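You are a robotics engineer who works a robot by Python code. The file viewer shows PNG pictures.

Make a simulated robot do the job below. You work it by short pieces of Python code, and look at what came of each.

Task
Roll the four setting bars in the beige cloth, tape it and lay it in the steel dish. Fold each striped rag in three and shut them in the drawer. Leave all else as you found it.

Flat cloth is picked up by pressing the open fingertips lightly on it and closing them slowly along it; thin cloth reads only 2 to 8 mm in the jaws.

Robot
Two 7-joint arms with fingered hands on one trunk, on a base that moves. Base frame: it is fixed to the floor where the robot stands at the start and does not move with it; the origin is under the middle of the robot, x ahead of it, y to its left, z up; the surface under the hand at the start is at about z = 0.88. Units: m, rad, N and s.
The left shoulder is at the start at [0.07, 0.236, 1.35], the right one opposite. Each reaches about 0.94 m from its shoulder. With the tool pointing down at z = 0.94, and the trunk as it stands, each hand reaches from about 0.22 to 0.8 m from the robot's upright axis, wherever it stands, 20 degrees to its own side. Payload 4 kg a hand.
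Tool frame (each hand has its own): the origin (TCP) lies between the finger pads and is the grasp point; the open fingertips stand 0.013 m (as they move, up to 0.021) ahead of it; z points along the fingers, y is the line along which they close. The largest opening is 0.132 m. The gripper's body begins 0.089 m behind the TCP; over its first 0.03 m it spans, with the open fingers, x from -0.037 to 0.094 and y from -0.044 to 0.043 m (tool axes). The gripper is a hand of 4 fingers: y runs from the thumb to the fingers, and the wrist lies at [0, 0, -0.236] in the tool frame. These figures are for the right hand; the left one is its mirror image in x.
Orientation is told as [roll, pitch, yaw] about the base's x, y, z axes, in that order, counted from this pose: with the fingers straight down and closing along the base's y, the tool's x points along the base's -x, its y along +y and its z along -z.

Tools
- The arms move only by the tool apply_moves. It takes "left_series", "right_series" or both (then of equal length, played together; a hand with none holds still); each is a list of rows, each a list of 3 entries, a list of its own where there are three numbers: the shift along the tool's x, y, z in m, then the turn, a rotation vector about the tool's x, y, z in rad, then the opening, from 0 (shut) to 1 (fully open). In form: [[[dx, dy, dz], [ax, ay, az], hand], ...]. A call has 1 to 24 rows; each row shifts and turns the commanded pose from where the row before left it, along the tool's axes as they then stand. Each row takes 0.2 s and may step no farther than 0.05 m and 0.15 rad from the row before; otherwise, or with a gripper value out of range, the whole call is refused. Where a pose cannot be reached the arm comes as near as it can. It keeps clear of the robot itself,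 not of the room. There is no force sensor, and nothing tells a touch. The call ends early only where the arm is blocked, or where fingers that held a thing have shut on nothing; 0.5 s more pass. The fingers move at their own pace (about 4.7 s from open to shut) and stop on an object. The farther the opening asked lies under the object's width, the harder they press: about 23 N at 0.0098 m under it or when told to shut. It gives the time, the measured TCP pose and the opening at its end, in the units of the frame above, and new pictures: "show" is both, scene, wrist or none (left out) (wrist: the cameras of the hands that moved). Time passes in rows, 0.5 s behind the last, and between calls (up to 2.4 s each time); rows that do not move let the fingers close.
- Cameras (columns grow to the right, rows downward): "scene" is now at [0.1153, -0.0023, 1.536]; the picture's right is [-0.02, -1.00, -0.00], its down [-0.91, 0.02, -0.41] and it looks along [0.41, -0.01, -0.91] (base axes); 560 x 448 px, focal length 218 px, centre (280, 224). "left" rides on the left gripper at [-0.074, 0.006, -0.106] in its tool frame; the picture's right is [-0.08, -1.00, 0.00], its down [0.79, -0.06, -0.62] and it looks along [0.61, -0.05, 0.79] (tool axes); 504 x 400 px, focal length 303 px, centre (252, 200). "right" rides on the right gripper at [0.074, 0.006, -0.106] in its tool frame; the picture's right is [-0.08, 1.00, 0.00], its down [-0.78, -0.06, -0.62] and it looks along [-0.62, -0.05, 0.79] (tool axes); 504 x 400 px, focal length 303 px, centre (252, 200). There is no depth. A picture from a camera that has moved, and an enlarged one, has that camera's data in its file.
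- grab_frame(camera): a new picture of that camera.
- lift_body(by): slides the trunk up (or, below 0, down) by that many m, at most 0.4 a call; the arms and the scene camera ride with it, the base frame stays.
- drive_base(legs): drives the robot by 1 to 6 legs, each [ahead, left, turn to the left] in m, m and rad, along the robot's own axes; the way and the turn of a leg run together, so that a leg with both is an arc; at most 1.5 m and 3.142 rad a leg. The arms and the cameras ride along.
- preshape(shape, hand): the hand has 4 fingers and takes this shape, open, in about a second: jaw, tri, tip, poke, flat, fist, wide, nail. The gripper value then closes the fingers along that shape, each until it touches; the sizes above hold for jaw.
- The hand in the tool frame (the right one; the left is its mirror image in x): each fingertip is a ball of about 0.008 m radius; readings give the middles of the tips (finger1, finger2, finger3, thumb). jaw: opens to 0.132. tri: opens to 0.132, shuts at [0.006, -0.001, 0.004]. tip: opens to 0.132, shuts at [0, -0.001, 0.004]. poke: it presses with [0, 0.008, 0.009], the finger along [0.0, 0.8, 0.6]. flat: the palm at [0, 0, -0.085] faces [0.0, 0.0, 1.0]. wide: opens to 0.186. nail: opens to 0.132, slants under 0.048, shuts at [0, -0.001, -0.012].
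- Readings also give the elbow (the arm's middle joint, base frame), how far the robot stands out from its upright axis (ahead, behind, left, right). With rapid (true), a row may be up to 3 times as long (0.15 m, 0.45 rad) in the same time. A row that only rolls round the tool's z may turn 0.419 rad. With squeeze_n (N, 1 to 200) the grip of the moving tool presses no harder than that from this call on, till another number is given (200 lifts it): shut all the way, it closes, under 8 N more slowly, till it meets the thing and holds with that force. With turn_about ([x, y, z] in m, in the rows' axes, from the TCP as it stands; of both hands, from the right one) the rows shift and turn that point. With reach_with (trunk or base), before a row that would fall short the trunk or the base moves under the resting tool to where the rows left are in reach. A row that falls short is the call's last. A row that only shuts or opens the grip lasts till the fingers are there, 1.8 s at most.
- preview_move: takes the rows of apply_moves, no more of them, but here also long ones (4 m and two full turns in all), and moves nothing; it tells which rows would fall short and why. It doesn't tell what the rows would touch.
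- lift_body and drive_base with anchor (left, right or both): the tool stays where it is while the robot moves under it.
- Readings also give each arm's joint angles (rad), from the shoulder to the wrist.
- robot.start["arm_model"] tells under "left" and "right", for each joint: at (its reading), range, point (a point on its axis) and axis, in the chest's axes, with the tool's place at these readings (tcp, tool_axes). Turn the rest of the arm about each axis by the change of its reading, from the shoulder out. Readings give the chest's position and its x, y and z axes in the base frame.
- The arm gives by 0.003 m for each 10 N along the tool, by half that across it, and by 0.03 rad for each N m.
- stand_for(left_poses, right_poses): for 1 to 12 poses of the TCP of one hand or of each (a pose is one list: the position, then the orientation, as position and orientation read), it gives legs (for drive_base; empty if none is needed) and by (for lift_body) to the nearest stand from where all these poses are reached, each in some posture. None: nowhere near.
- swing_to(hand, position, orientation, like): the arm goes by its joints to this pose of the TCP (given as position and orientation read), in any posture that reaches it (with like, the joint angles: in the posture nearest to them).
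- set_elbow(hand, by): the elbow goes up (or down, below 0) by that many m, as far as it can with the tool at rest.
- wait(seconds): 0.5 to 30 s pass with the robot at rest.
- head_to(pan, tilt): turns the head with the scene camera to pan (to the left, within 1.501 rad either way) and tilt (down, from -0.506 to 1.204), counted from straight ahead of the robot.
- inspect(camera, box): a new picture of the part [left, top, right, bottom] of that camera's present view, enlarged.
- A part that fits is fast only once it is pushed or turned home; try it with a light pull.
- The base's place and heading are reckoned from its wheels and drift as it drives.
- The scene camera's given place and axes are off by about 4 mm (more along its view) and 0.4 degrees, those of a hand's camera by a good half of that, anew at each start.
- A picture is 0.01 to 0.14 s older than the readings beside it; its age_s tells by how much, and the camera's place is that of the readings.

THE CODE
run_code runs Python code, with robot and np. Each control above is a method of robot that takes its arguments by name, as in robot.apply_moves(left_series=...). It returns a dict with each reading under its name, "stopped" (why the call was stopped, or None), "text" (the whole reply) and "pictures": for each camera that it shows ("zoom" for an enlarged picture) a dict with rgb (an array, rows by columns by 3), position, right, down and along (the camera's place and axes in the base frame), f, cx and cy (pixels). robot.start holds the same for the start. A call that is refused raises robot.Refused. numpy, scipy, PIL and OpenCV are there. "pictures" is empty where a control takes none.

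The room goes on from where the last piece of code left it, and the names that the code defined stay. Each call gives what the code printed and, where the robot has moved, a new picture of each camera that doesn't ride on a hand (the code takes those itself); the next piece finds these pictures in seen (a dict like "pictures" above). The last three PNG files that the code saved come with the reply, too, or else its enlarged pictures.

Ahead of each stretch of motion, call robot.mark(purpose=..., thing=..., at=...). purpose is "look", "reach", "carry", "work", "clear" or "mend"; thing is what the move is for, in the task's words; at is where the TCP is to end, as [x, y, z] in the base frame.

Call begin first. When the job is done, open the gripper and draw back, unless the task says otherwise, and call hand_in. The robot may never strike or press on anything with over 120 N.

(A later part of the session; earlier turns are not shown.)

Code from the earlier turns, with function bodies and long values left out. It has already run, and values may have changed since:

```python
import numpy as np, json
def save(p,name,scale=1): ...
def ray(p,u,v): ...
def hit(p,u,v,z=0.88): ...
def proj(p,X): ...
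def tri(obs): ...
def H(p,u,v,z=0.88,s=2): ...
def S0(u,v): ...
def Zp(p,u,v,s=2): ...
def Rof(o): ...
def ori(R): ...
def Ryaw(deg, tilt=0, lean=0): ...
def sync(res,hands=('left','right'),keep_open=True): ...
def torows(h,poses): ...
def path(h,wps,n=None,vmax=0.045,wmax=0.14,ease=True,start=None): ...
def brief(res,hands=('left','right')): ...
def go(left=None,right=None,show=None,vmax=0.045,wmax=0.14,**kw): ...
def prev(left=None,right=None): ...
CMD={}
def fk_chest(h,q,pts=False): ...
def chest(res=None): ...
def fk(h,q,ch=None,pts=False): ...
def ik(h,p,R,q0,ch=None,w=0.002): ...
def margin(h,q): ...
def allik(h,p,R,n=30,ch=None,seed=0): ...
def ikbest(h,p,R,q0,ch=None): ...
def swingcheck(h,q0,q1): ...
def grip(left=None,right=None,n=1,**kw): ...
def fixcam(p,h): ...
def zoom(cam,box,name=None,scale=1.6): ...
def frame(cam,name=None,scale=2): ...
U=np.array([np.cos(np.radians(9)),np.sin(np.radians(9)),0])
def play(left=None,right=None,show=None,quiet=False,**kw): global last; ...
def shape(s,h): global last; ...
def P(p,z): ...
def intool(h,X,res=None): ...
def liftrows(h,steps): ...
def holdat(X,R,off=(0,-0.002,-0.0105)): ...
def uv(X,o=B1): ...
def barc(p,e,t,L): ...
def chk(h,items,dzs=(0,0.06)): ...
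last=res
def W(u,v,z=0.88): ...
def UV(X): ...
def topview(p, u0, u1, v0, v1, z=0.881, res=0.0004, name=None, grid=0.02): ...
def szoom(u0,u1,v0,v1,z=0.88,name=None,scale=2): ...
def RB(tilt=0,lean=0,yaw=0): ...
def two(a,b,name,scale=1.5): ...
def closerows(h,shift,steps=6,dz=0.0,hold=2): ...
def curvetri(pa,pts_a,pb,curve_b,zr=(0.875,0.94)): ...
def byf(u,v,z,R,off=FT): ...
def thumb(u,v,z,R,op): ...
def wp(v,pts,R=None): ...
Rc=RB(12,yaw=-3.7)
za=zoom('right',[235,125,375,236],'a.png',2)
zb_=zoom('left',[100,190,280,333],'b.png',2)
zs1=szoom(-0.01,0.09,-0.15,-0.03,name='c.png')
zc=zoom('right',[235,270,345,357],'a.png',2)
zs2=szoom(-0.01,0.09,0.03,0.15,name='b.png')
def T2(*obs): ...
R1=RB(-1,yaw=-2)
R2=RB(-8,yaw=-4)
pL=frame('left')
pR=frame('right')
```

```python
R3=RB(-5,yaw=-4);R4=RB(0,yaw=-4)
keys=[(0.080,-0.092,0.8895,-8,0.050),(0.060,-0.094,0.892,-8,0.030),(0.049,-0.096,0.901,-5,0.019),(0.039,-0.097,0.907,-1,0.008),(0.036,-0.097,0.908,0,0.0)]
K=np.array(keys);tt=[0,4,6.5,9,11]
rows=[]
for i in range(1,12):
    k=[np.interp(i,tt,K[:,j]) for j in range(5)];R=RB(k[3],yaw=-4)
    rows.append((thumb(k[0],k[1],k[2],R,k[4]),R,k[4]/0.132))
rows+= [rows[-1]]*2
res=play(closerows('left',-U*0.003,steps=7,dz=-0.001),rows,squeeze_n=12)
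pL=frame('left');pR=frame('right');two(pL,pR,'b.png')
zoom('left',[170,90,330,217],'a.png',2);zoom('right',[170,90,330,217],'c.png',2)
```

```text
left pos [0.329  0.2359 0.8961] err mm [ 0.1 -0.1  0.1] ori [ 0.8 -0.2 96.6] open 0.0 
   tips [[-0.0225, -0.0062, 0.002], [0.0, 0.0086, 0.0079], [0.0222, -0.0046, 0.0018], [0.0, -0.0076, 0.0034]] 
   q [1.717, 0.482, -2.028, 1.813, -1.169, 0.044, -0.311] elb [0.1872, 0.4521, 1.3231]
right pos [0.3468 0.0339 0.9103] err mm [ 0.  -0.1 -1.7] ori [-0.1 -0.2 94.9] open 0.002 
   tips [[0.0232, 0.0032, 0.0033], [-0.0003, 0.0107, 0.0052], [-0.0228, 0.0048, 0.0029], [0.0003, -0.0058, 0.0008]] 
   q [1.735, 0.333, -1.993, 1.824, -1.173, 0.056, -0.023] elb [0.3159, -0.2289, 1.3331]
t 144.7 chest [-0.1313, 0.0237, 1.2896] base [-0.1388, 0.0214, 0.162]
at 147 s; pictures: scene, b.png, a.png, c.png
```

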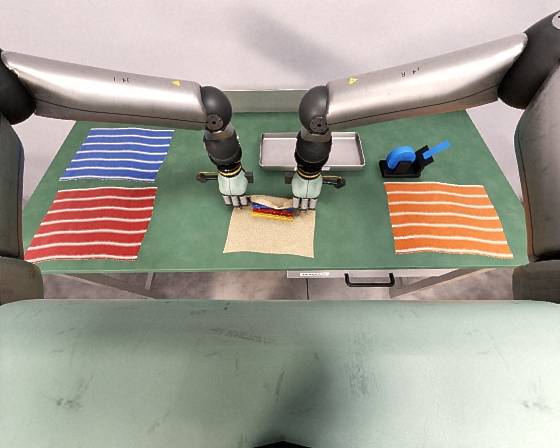

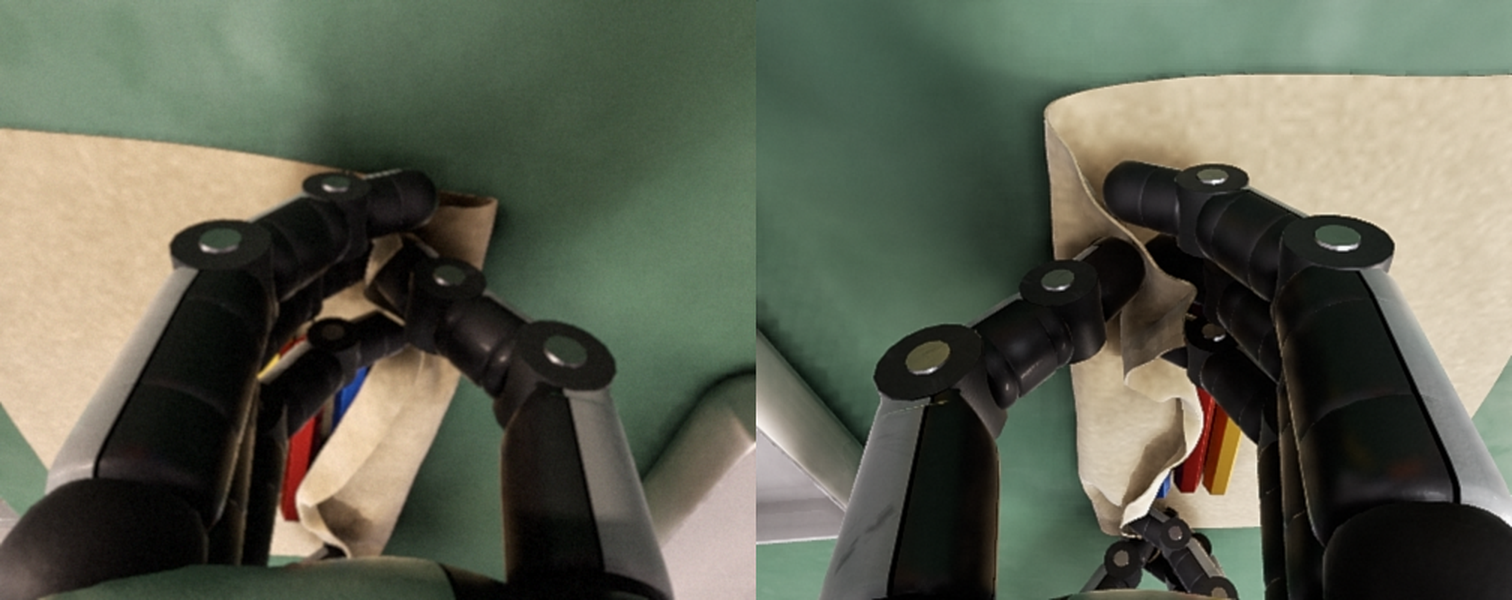

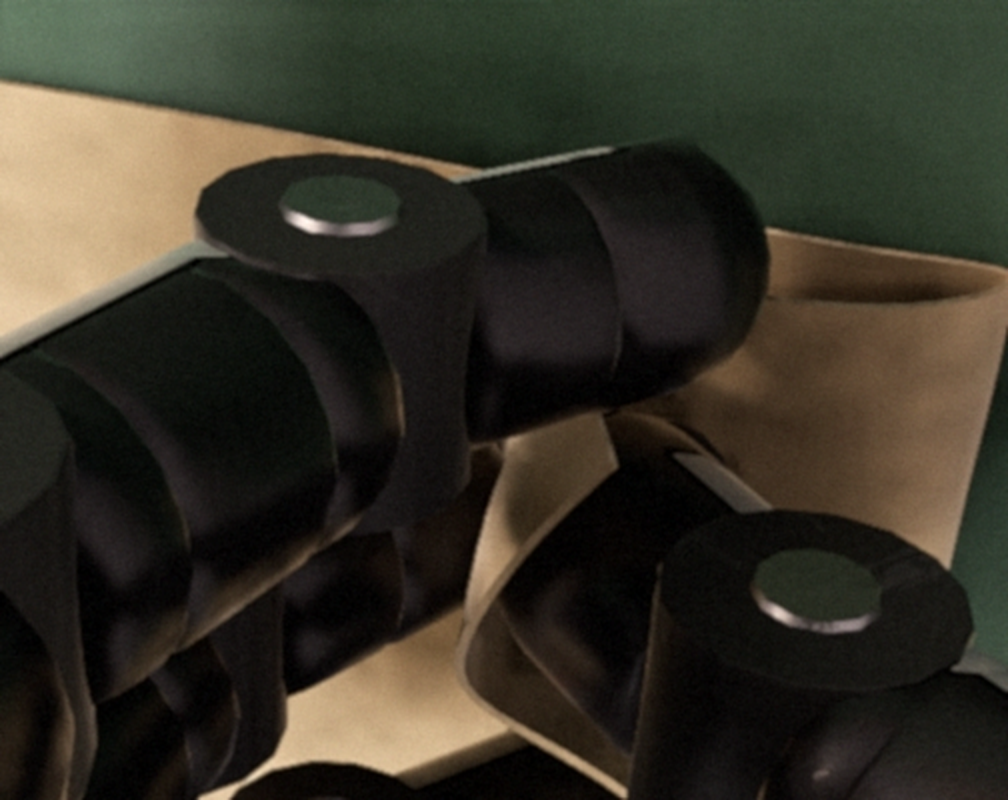

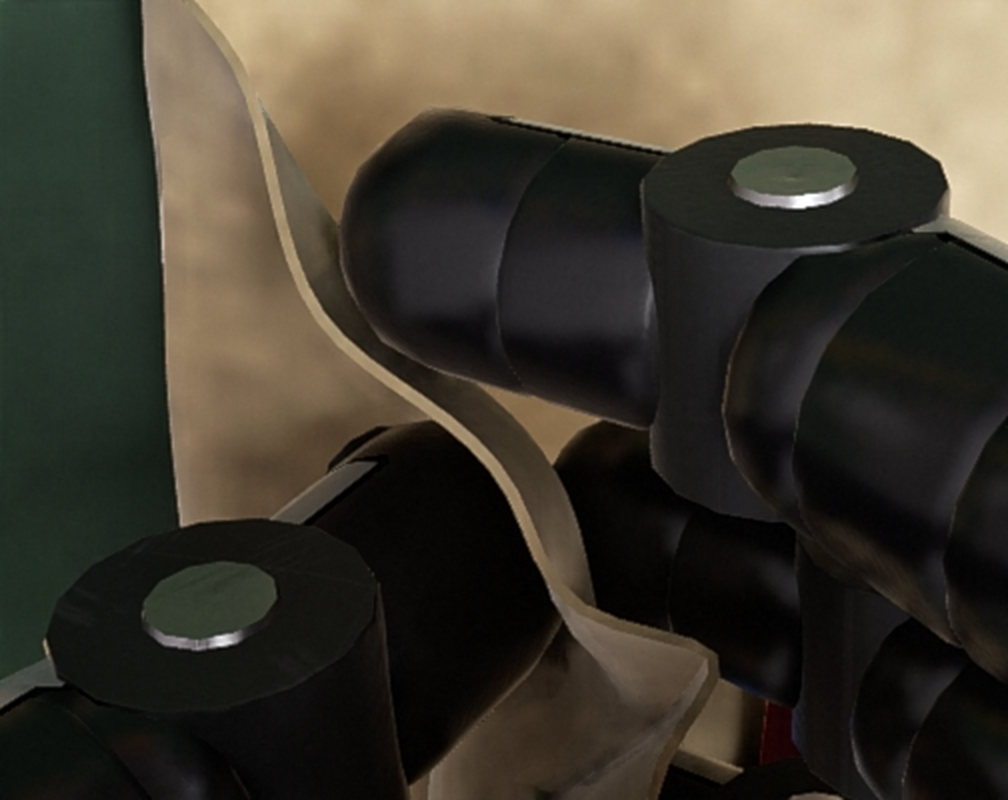

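```python
robot.mark(purpose="work",thing="flap of the beige cloth, laid over the bars",at=W(-0.012,-0.114,0.895).tolist())
PP=np.array([0,0.001,0.004])
def pinch(u,v,z,R): return (W(u,v,z)-R@PP,R)
res=go(left=[pinch(0.032,0.107,0.908,RB(6,yaw=-3))+(None,1.5),pinch(0.014,0.108,0.915,RB(15,yaw=-4))+(None,2),pinch(-0.008,0.108,0.894,RB(22,yaw=-4))+(None,2.5)],
       right=[pinch(0.022,-0.104,0.912,RB(6,yaw=-4))+(None,1.5),pinch(0.006,-0.111,0.914,RB(15,yaw=-4))+(None,2),pinch(-0.012,-0.114,0.894,RB(22,yaw=-4))+(None,2.5)])
pL=frame('left');pR=frame('right');two(pL,pR,'b.png')
zs=szoom(-0.18,0.12,-0.17,0.17);topview(zs,-0.18,0.12,-0.17,0.17,name='a.png')
```

```text
left pos [0.2799 0.2303 0.8987] err mm [-0.7 -0.1  0.6] ori [-21.9  -0.1  94.7] open 0.0 
   tips [[-0.0225, -0.0062, 0.002], [0.0, 0.0086, 0.0079], [0.0222, -0.0046, 0.0018], [-0.0002, -0.0067, 0.0045]] 
   q [1.7, 0.565, -2.089, 2.274, -1.147, -0.583, -0.017] elb [0.171, 0.4769, 1.3139]
right pos [0.312  0.0106 0.8988] err mm [0.6 0.1 0.7] ori [-22.3   0.1  95.1] open 0.0 
   tips [[0.0236, -0.0014, 0.003], [0.0, 0.0092, 0.0064], [-0.023, 0.0013, 0.0033], [0.0003, -0.0043, 0.0014]] 
   q [1.723, 0.288, -2.087, 2.197, -1.246, -0.515, 0.389] elb [0.3168, -0.2148, 1.3262]
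t 148.6 chest [-0.1324, 0.0239, 1.2899] base [-0.1388, 0.0214, 0.162]
at 149 s; pictures: scene, b.png, a.png
```

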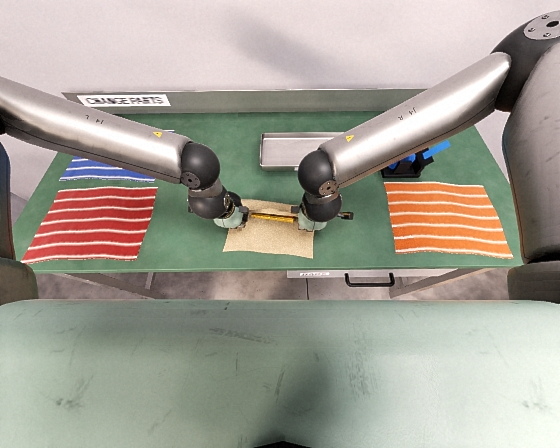

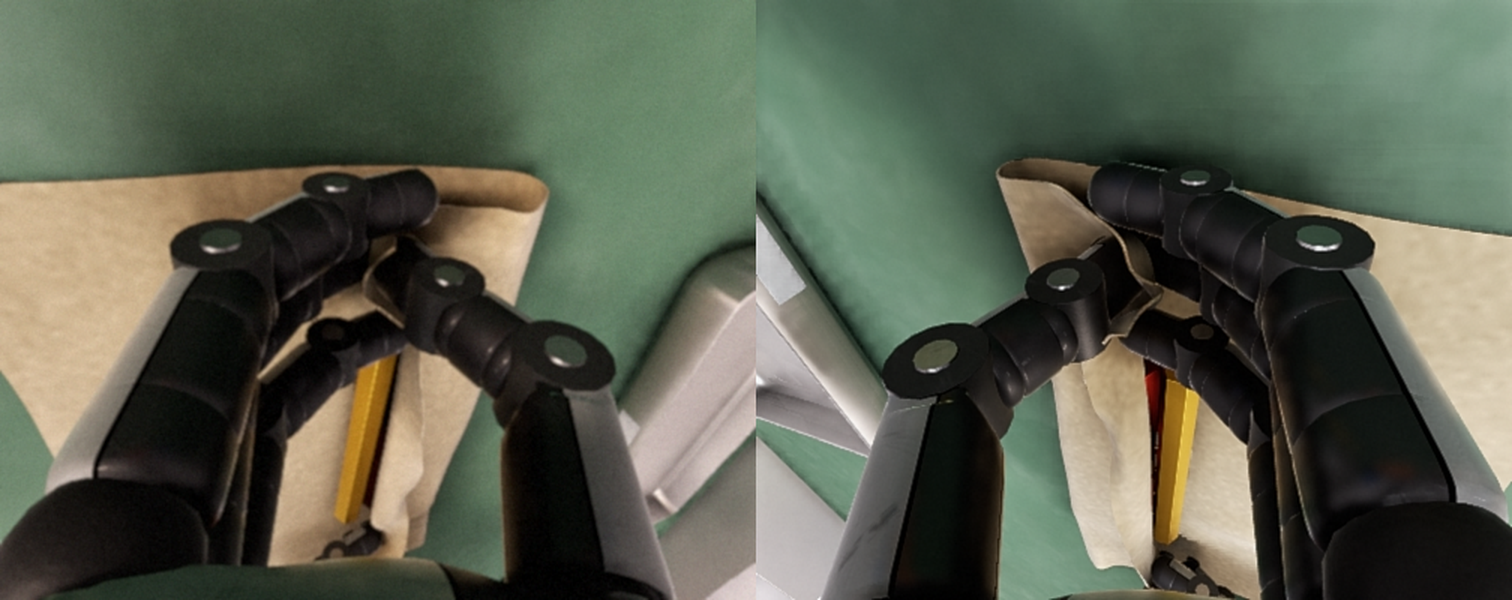

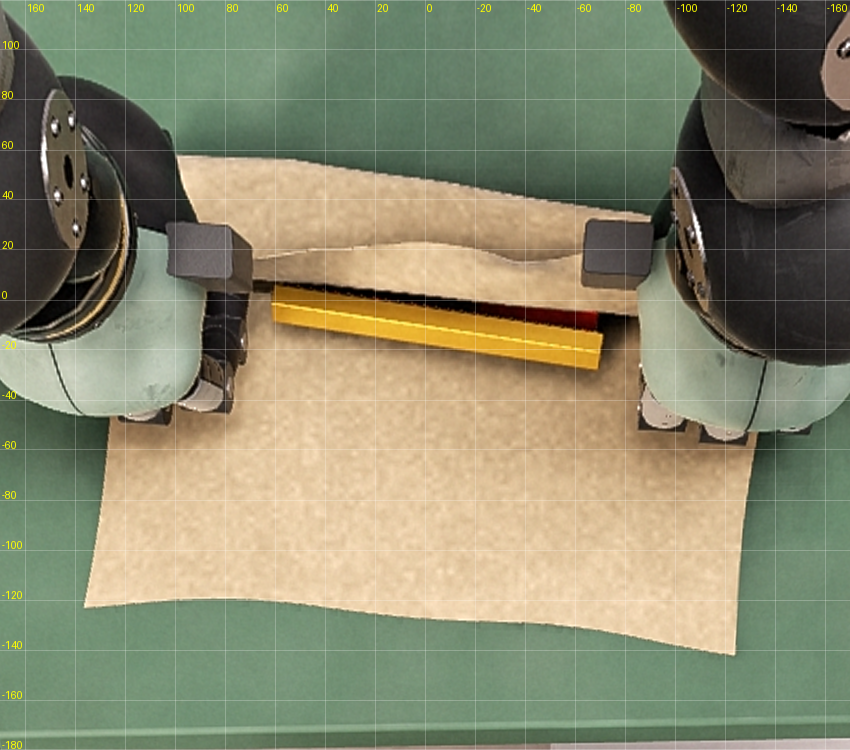

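```python
def chk2(h,items,dzs=(0,0.08)):
    c,C=chest()
    for nm,p,R in items:
        for dz in dzs:
            q,e=ikbest(h,np.array(p),R,np.array(last[h+'_joint angles']),(c+[0,0,dz],C))
            print(h,nm,dz,np.round(q,2),'err',round(e,4),'margin',round(margin(h,q).min(),2))
for h,v in (('left',0.108),('right',-0.095)):
    chk2(h,[('scoop',W(-0.17,v,0.885),RB(16)),('close',W(-0.165,v,0.895),RB(0)),('up',W(-0.09,v,0.99),RB(-10))])
prev(left=[(W(-0.06,0.108,0.92),RB(0)),(W(-0.17,0.108,0.90),RB(16)),(W(-0.17,0.108,0.885),RB(16))],right=[(W(-0.06,-0.095,0.92),RB(0)),(W(-0.17,-0.095,0.90),RB(16)),(W(-0.17,-0.095,0.885),RB(16))])
szoom(-0.26,-0.10,-0.3,0.15,name='a.png')
```

```text
left scoop 0 [ 1.53  0.3  -2.1   2.5  -1.46 -0.65  0.68] err 0.0225 margin 0.01
left scoop 0.08 [ 1.44  0.28 -2.32  2.38 -1.23 -0.89  0.52] err 0.0002 margin 0.14
left close 0 [ 1.78  0.46 -2.17  2.47 -1.09 -0.26  0.31] err 0.0002 margin 0.04
left close 0.08 [ 1.5   0.49 -2.17  2.29 -1.11 -0.46  0.14] err 0.0001 margin 0.22
left up 0 [ 2.07  0.52 -2.14  2.23 -1.07  0.34  0.05] err 0.0 margin 0.28
left up 0.08 [ 1.84  0.51 -2.15  2.15 -1.07  0.14 -0.01] err 0.0 margin 0.37
right scoop 0 [ 1.8  -0.13 -2.21  2.47 -1.18 -0.52  0.94] err 0.0002 margin 0.04
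right scoop 0.08 [ 1.5  -0.05 -2.31  2.27 -1.23 -0.72  0.76] err 0.0001 margin 0.24
right close 0 [ 1.8   0.19 -2.12  2.37 -1.05 -0.19  0.5 ] err 0.0001 margin 0.15
right close 0.08 [ 1.53  0.22 -2.17  2.2  -1.08 -0.38  0.34] err 0.0 margin 0.31
right up 0 [ 2.05  0.33 -2.08  2.15 -1.    0.37  0.2 ] err 0.0 margin 0.36
right up 0.08 [ 1.83  0.3  -2.11  2.07 -1.03  0.18  0.13] err 0.0 margin 0.44
left hand would fall short: row 2, 3 (row 2: joint 4, 5 at its end (1 is at the shoulder); short by 0.038 m and 0.087 rad; the last pose is in reach with the trunk moved by 0.05 m; with reach_with the robot looks for a place from which the rows are in reach)
left fingertips at the last pose, as now bent (base frame): [[0.124, 0.23, 0.884], [0.115, 0.205, 0.874], [0.13, 0.184, 0.884], [0.128, 0.207, 0.882]]
right fingertips at the last pose, as now bent (base frame): [[0.159, -0.019, 0.88], [0.146, 0.003, 0.874], [0.15, 0.027, 0.88], [0.158, 0.004, 0.882]]
at 149 s; pictures: scene, a.png
```

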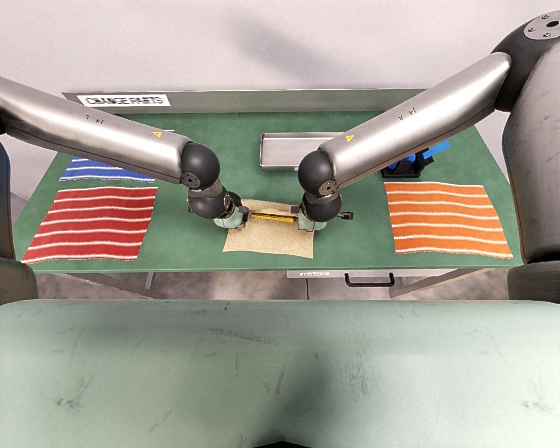

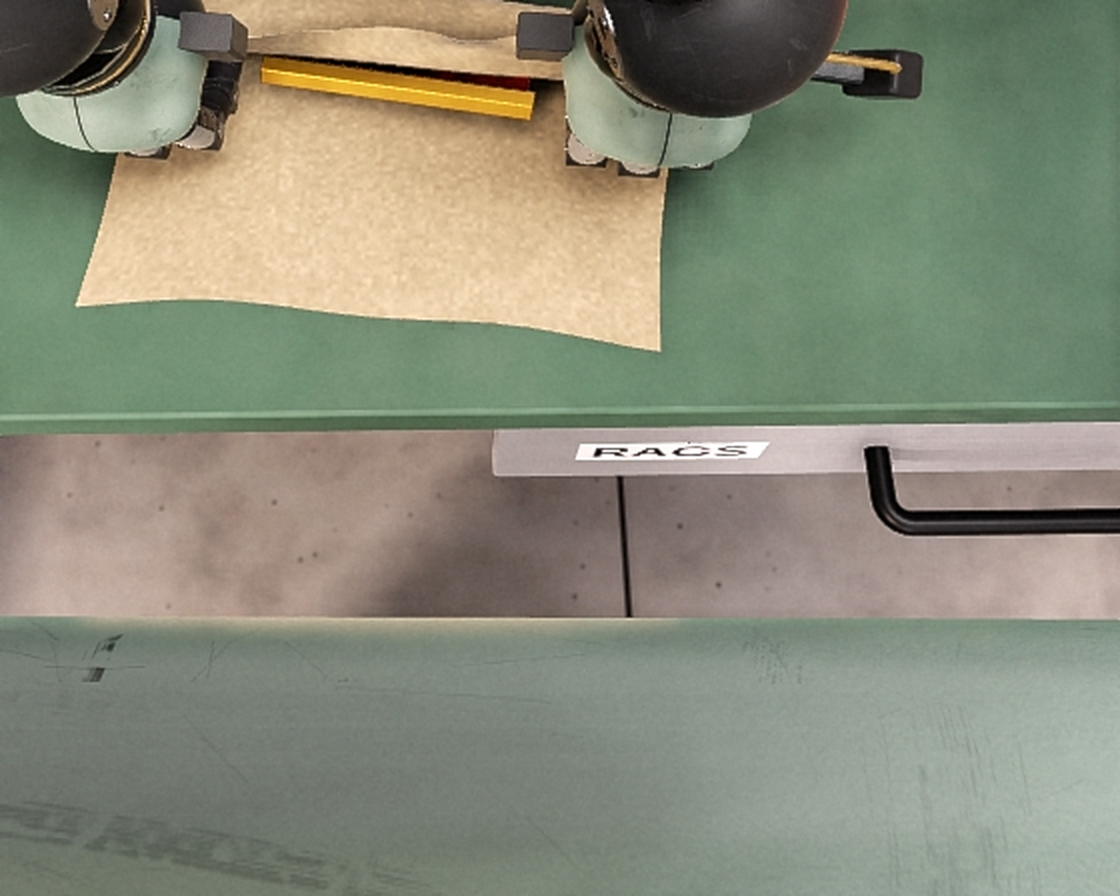

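```python
robot.mark(purpose="work",thing="flap of the beige cloth, pressed down",at=W(-0.05,-0.104,0.893).tolist())
Ra=RB(12,yaw=-4);Rb_=RB(-1.5,yaw=-4)
res=go(left=[pinch(-0.017,0.108,0.894,RB(20,yaw=-4))+(None,1.5)],right=[pinch(-0.013,-0.113,0.894,RB(20,yaw=-4))+(None,1.5)],quiet=True)
res=go(left=[(thumb(-0.012,0.108,0.897,Ra,0.014),Ra,0.03,2.5),(thumb(-0.024,0.106,0.889,Rb_,0.03),Rb_,0.03,3.5)],
       right=[(thumb(-0.008,-0.111,0.897,Ra,0.014),Ra,0.03,2.5),(thumb(-0.028,-0.103,0.889,Rb_,0.03),Rb_,0.03,3.5)])
pL=frame('left');pR=frame('right');two(pL,pR,'b.png')
zs=szoom(-0.22,0.08,-0.17,0.17);topview(zs,-0.22,0.08,-0.17,0.17,name='a.png')
```

```text
left pos [0.2412 0.2243 0.8936] err mm [ 0.3  0.5 -0.1] ori [ 1.4 -0.1 94.9] open 0.03 
   tips [[-0.023, 0.0233, 0.0045], [-0.0002, 0.0231, 0.0049], [0.0236, 0.0223, 0.0047], [0.0003, -0.0257, 0.0039]] 
   q [1.721, 0.548, -2.044, 2.117, -1.171, -0.068, -0.127] elb [0.175, 0.471, 1.3221]
right pos [0.27   0.0165 0.8934] err mm [ 0.3 -0.2 -0.3] ori [ 1.  -0.2 94.9] open 0.0292 
   tips [[0.0236, 0.022, 0.0048], [-0.0003, 0.0236, 0.0054], [-0.0229, 0.0216, 0.0035], [-0.0001, -0.0193, 0.0019]] 
   q [1.702, 0.363, -2.005, 2.059, -1.164, -0.054, 0.162] elb [0.316, -0.24, 1.3209]
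t 151.9 chest [-0.1321, 0.0235, 1.2898] base [-0.1388, 0.0214, 0.162]
at 152 s; pictures: scene, b.png, a.png
```

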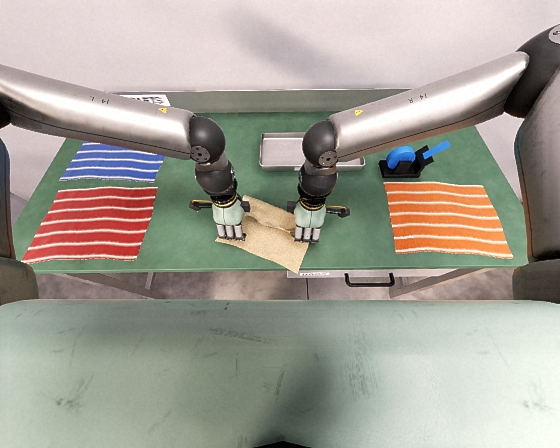

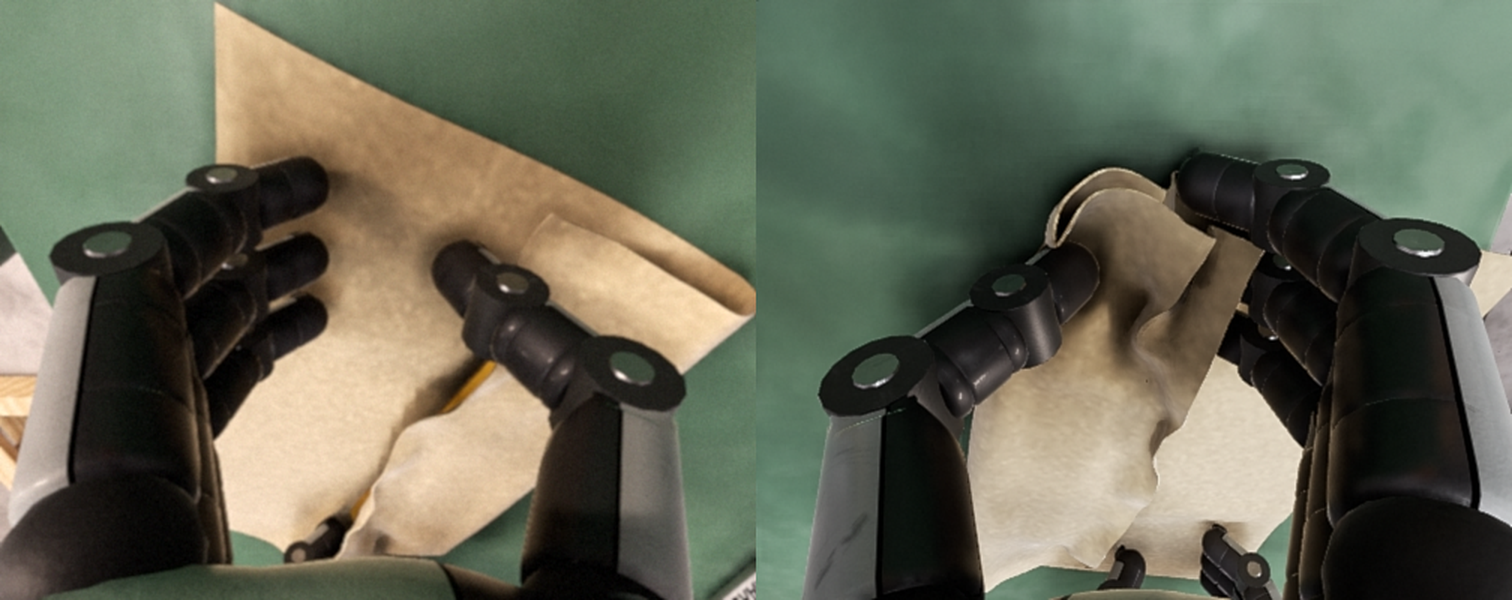

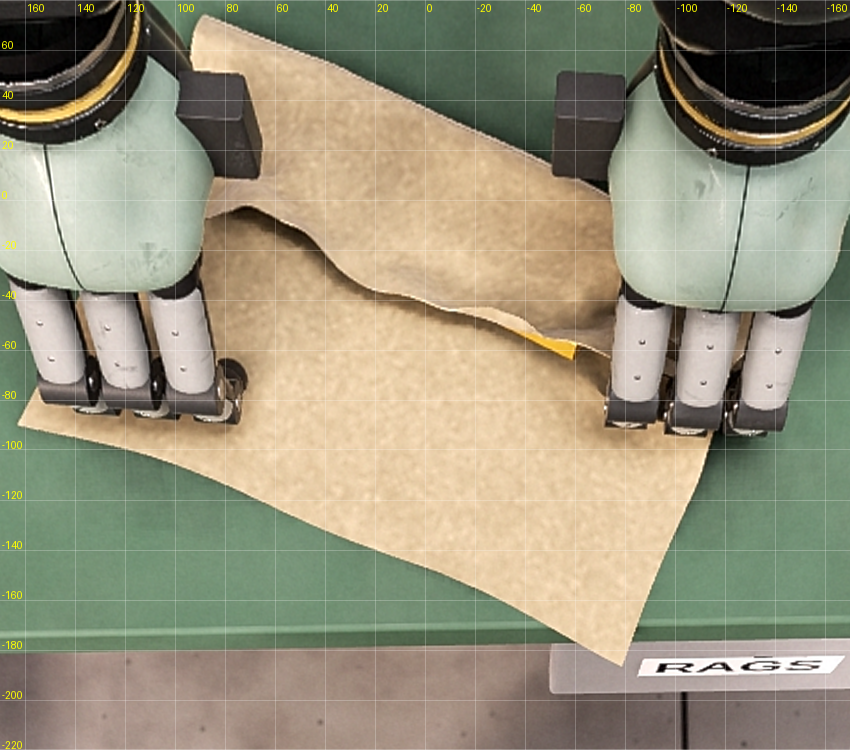

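```python
keep={h:list(CMD[h]) for h in CMD}
res=robot.lift_body(by=0.09,anchor='both');last=res;sync(res);brief(res)
pL=frame('left');pR=frame('right');two(pL,pR,'b.png')
zoom('right',[160,80,400,270],'c.png',2)
zs=szoom(-0.22,0.08,-0.17,0.19);topview(zs,-0.22,0.08,-0.17,0.19,name='a.png')
```

```text
left pos [0.241  0.2243 0.8931] err mm [0. 0. 0.] ori [ 1.4 -0.3 94.7] open 0.03 
   tips [[-0.023, 0.0233, 0.0045], [-0.0002, 0.0231, 0.0049], [0.0236, 0.0223, 0.0047], [0.0003, -0.0257, 0.0039]] 
   q [1.538, 0.494, -2.133, 1.955, -1.047, -0.215, -0.243] elb [0.185, 0.457, 1.3532]
right pos [0.2701 0.0163 0.8936] err mm [0. 0. 0.] ori [ 1.1 -0.1 94.9] open 0.0268 
   tips [[0.0229, 0.0211, 0.0046], [-0.0005, 0.024, 0.0048], [-0.023, 0.0213, 0.0041], [-0.0001, -0.0193, 0.0019]] 
   q [1.527, 0.314, -2.108, 1.899, -1.052, -0.194, 0.047] elb [0.317, -0.2251, 1.3499]
t 153.9 chest [-0.132, 0.0235, 1.3802] base [-0.1388, 0.0214, 0.162]
at 154 s; pictures: scene, b.png, c.png, a.png
```

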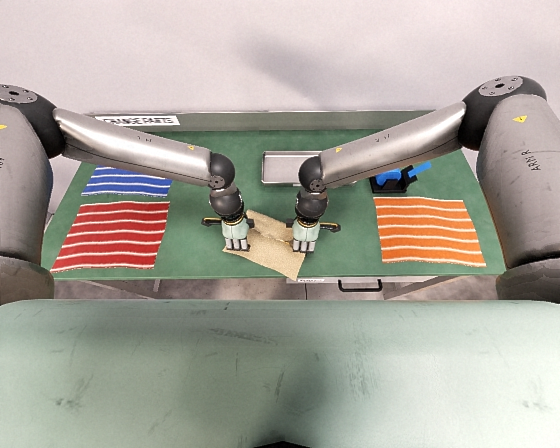

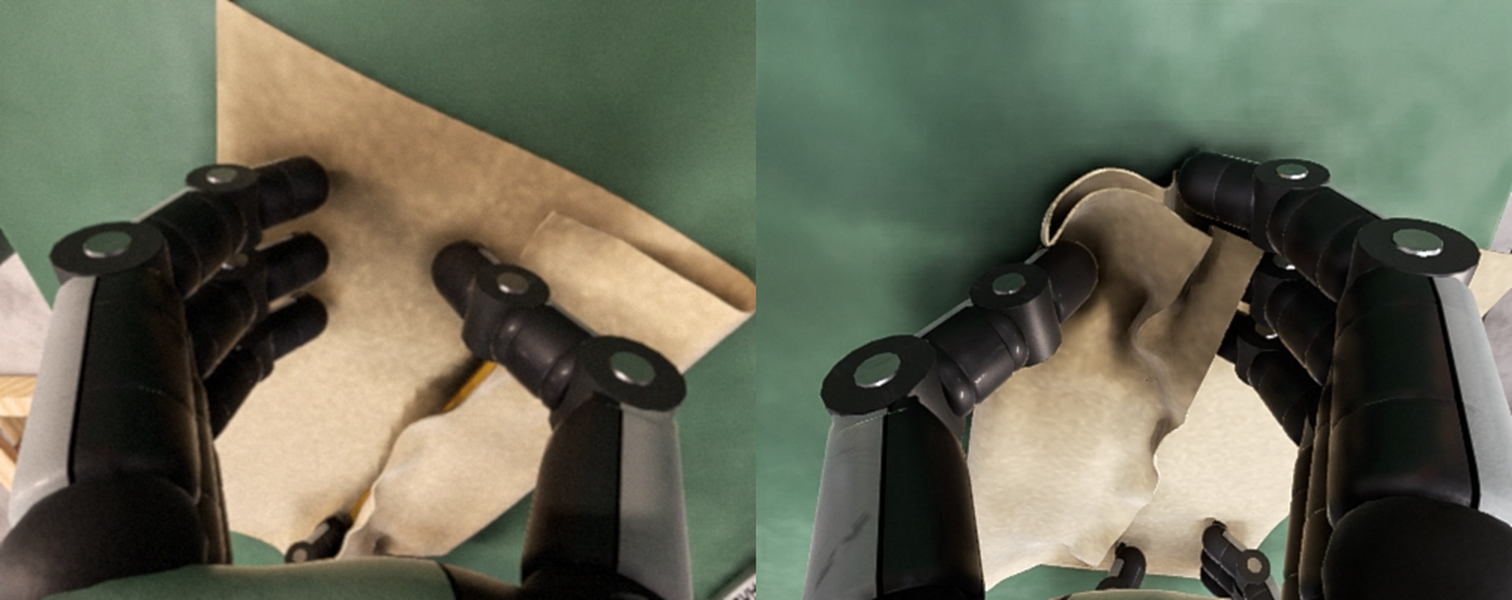

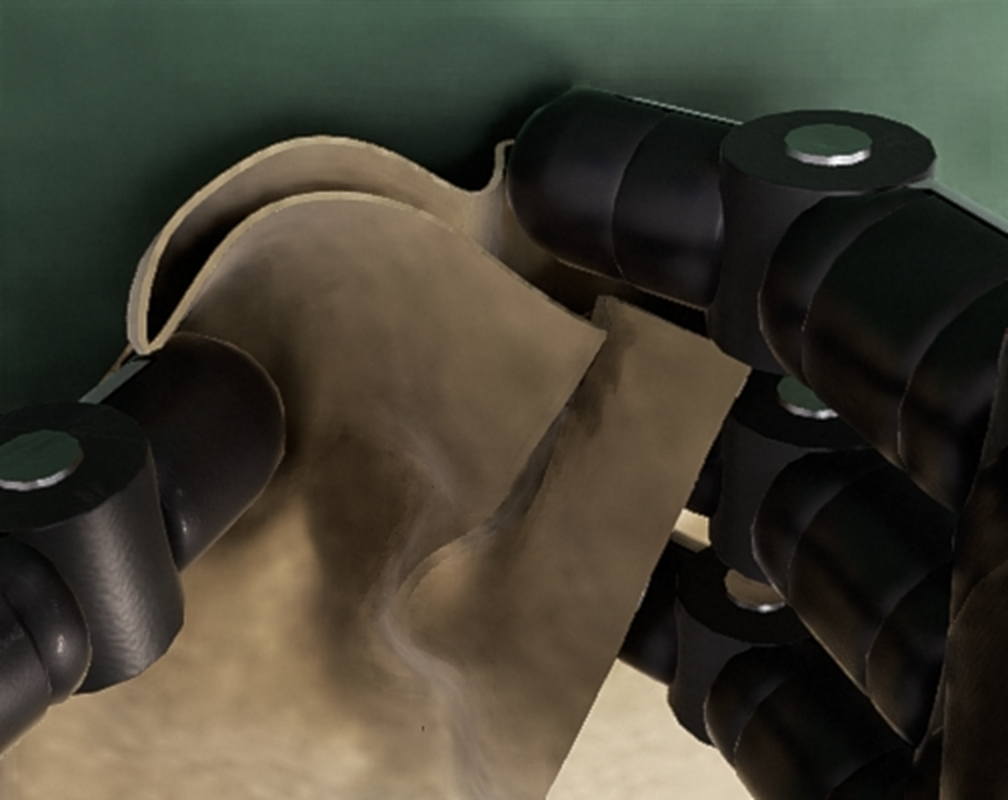

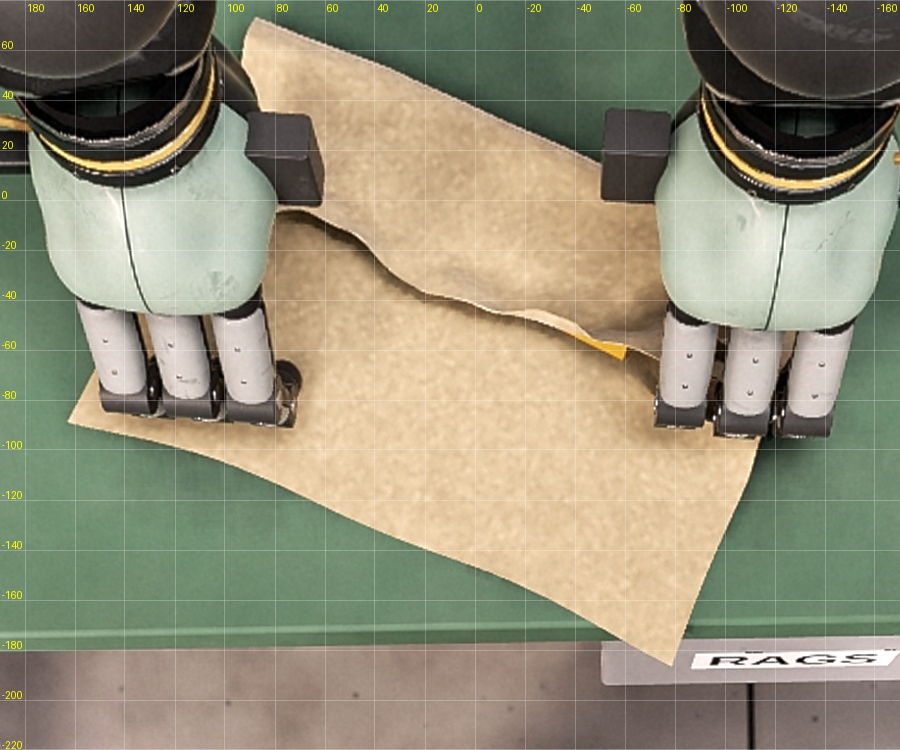

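```python
def fing(u,v,z,R,op): return W(u,v,z)-R@np.array([0,op/2+0.008,0.005])
robot.mark(purpose="mend",thing="beige cloth, slid square to the bench edge",at=fing(-0.116,-0.089,0.887,RB(15),0.06).tolist())
Rm=RB(15,yaw=-15)
print(UV(np.array(last['right_position'])+Rof(last['right_orientation'])@np.array(last['right_fingertips'][1])),UV(np.array(last['left_position'])+Rof(last['left_orientation'])@np.array(last['left_fingertips'][1])))
Rk=RB(8,yaw=-5)
res=go(left=[(fing(-0.071,0.111,0.894,Rk,0.036),Rk,0.06,2),(fing(-0.067,0.122,0.896,Rm,0.06),Rm,0.06,4),(fing(-0.0664,0.123,0.8868,Rm,0.06),Rm,0.06,2)],
       right=[(fing(-0.078,-0.099,0.893,Rk,0.036),Rk,0.06,2),(fing(-0.102,-0.068,0.896,Rm,0.06),Rm,0.06,4),(fing(-0.1027,-0.0666,0.8868,Rm,0.06),Rm,0.06,2)])
pL=frame('left');pR=frame('right');two(pL,pR,'b.png')
zs=szoom(-0.22,0.08,-0.17,0.19);topview(zs,-0.22,0.08,-0.17,0.19,name='a.png')
```

```text
[-0.0765 -0.0995  0.8893] [-0.0718  0.1102  0.8888]
left pos [0.2556 0.2324 0.9022] err mm [-0.8  0.   0.7] ori [-14.8   0.1  84.3] open 0.0592 
   tips [[-0.023, 0.0383, 0.0051], [-0.0006, 0.0379, 0.0054], [0.0226, 0.0377, 0.005], [0.0003, -0.0388, 0.0037]] 
   q [1.543, 0.602, -2.189, 2.126, -0.904, -0.576, -0.45] elb [0.1622, 0.488, 1.3542]
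right pos [0.2492 0.0407 0.903 ] err mm [-1.   1.2  1.5] ori [-14.4   0.1  84.2] open 0.0588 
   tips [[0.0225, 0.0364, 0.0054], [0.0005, 0.037, 0.0049], [-0.0229, 0.037, 0.0046], [-0.0001, -0.0391, 0.0041]] 
   q [1.499, 0.12, -2.112, 2.018, -1.243, -0.508, 0.597] elb [0.3151, -0.1571, 1.3388]
t 156.3 chest [-0.1325, 0.024, 1.3802] base [-0.1388, 0.0214, 0.162]
at 156 s; pictures: scene, b.png, a.png
```

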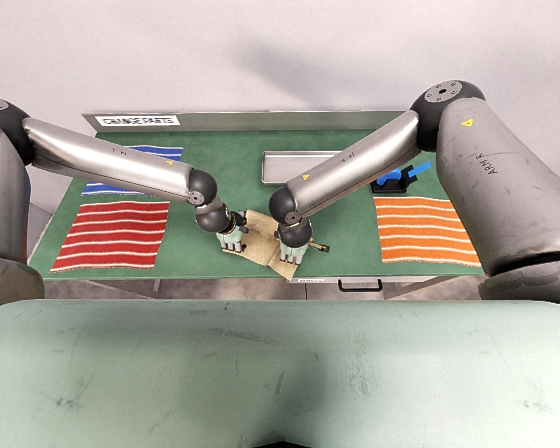

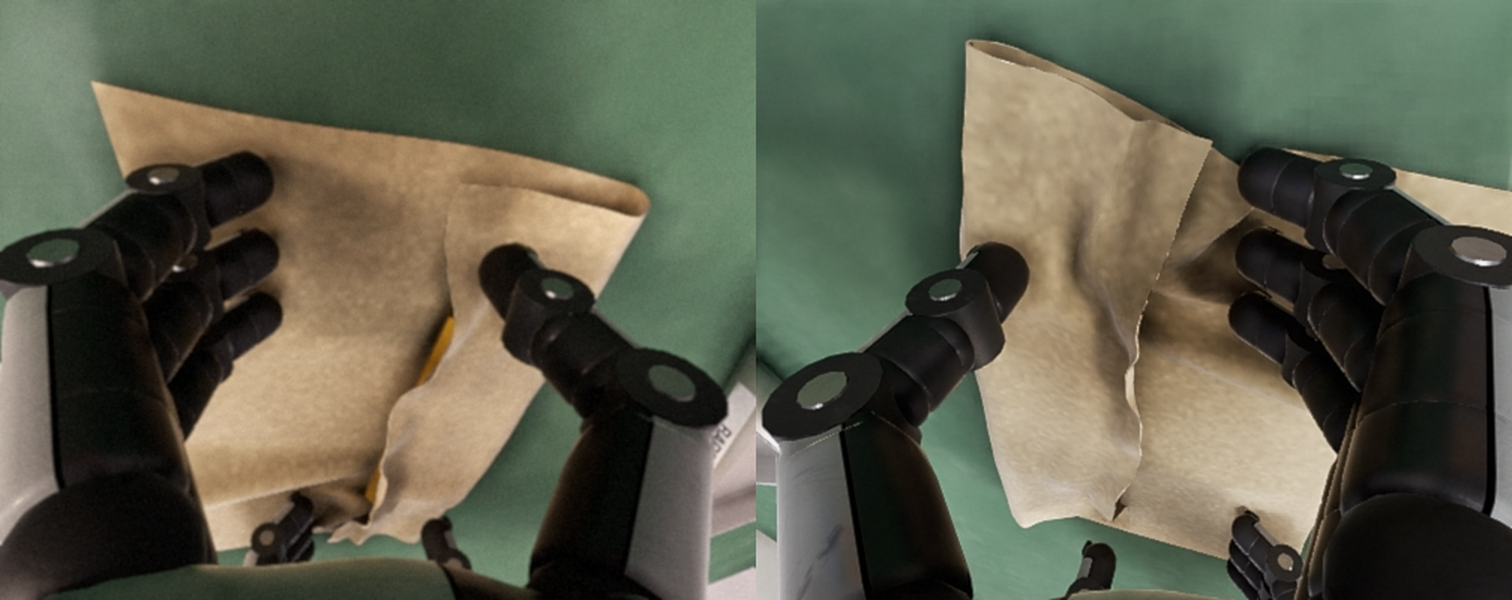

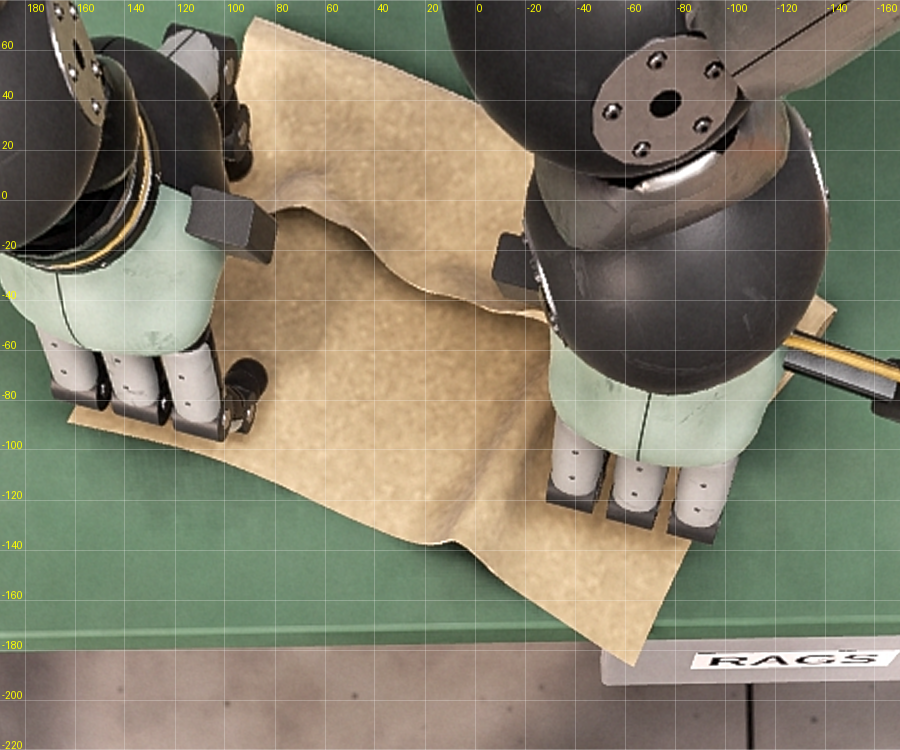

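```python
def slide(h,a,b,y0,y1,N=12,z=0.8862):
    out=[];s=(1-np.cos(np.linspace(0,np.pi,N+1)[1:]))/2
    for f in s:
        R=RB(15,yaw=y0+(y1-y0)*f);out.append((fing(a[0]+(b[0]-a[0])*f,a[1]+(b[1]-a[1])*f,z,R,0.06),R,0.06/0.132))
    return out
robot.mark(purpose="work",thing="beige cloth, slid square to the bench edge",at=fing(-0.111,-0.103,0.887,RB(15),0.06).tolist())
res=play(slide('left',(-0.0664,0.123),(-0.1547,0.100),-15,5),slide('right',(-0.1027,-0.0666),(-0.111,-0.103),-15,6,z=0.8868))
pL=frame('left');pR=frame('right');two(pL,pR,'b.png')
zs=szoom(-0.24,0.06,-0.17,0.19);topview(zs,-0.24,0.06,-0.17,0.19,name='a.png')
```

```text
left pos [0.1724 0.208  0.9022] err mm [ 0.5 -0.1  1.3] ori [-14.7   0.  103.9] open 0.0592 
   tips [[-0.023, 0.0383, 0.0051], [-0.0006, 0.0379, 0.0054], [0.0226, 0.0377, 0.005], [0.0003, -0.0388, 0.0037]] 
   q [1.456, 0.4, -2.189, 2.288, -1.216, -0.745, 0.374] elb [0.198, 0.4289, 1.325]
right pos [0.2466 0.0166 0.9038] err mm [-0.1  1.5  2.3] ori [-14.4   0.  104.8] open 0.0596 
   tips [[0.0228, 0.0388, 0.0058], [0.0006, 0.0382, 0.0067], [-0.0229, 0.0393, 0.0053], [-0.0001, -0.0391, 0.0041]] 
   q [1.545, 0.248, -2.192, 2.133, -1.072, -0.593, 0.15] elb [0.3191, -0.2019, 1.3528]
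t 159.2 chest [-0.1327, 0.0236, 1.3807] base [-0.1388, 0.0214, 0.162]
at 159 s; pictures: scene, b.png, a.png
```

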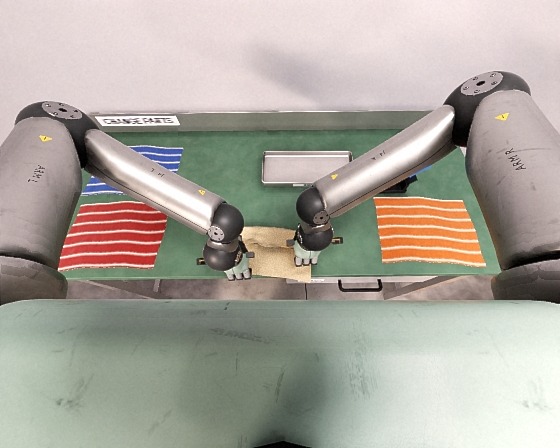

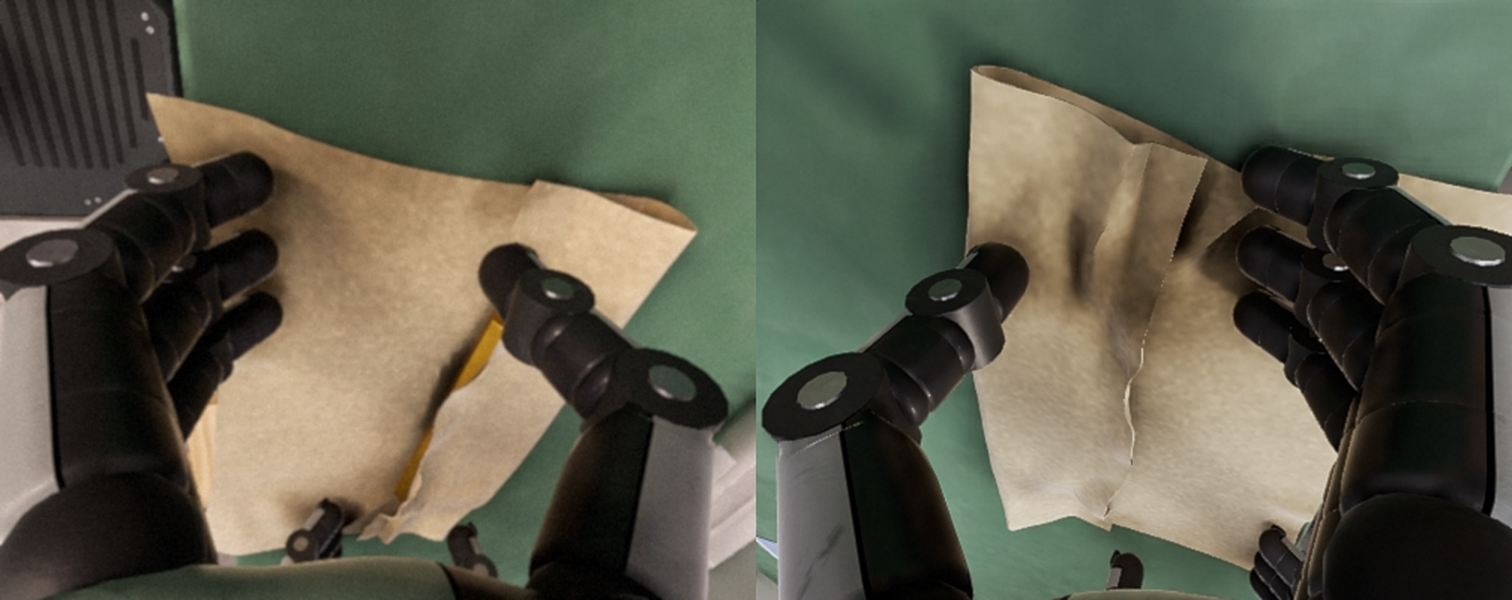

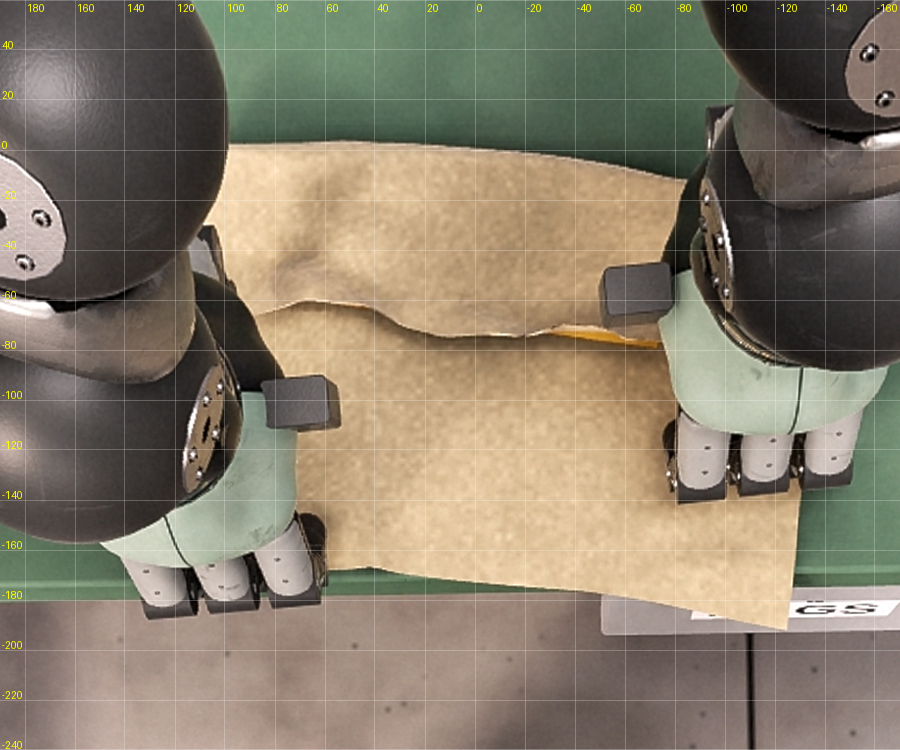

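```python
topview(pL,-0.21,-0.05,0.02,0.19,name='a.png',res=0.00025);topview(pR,-0.21,-0.05,-0.19,-0.02,name='b.png',res=0.00025)
```

```text
at 159 s; pictures: a.png, b.png
```

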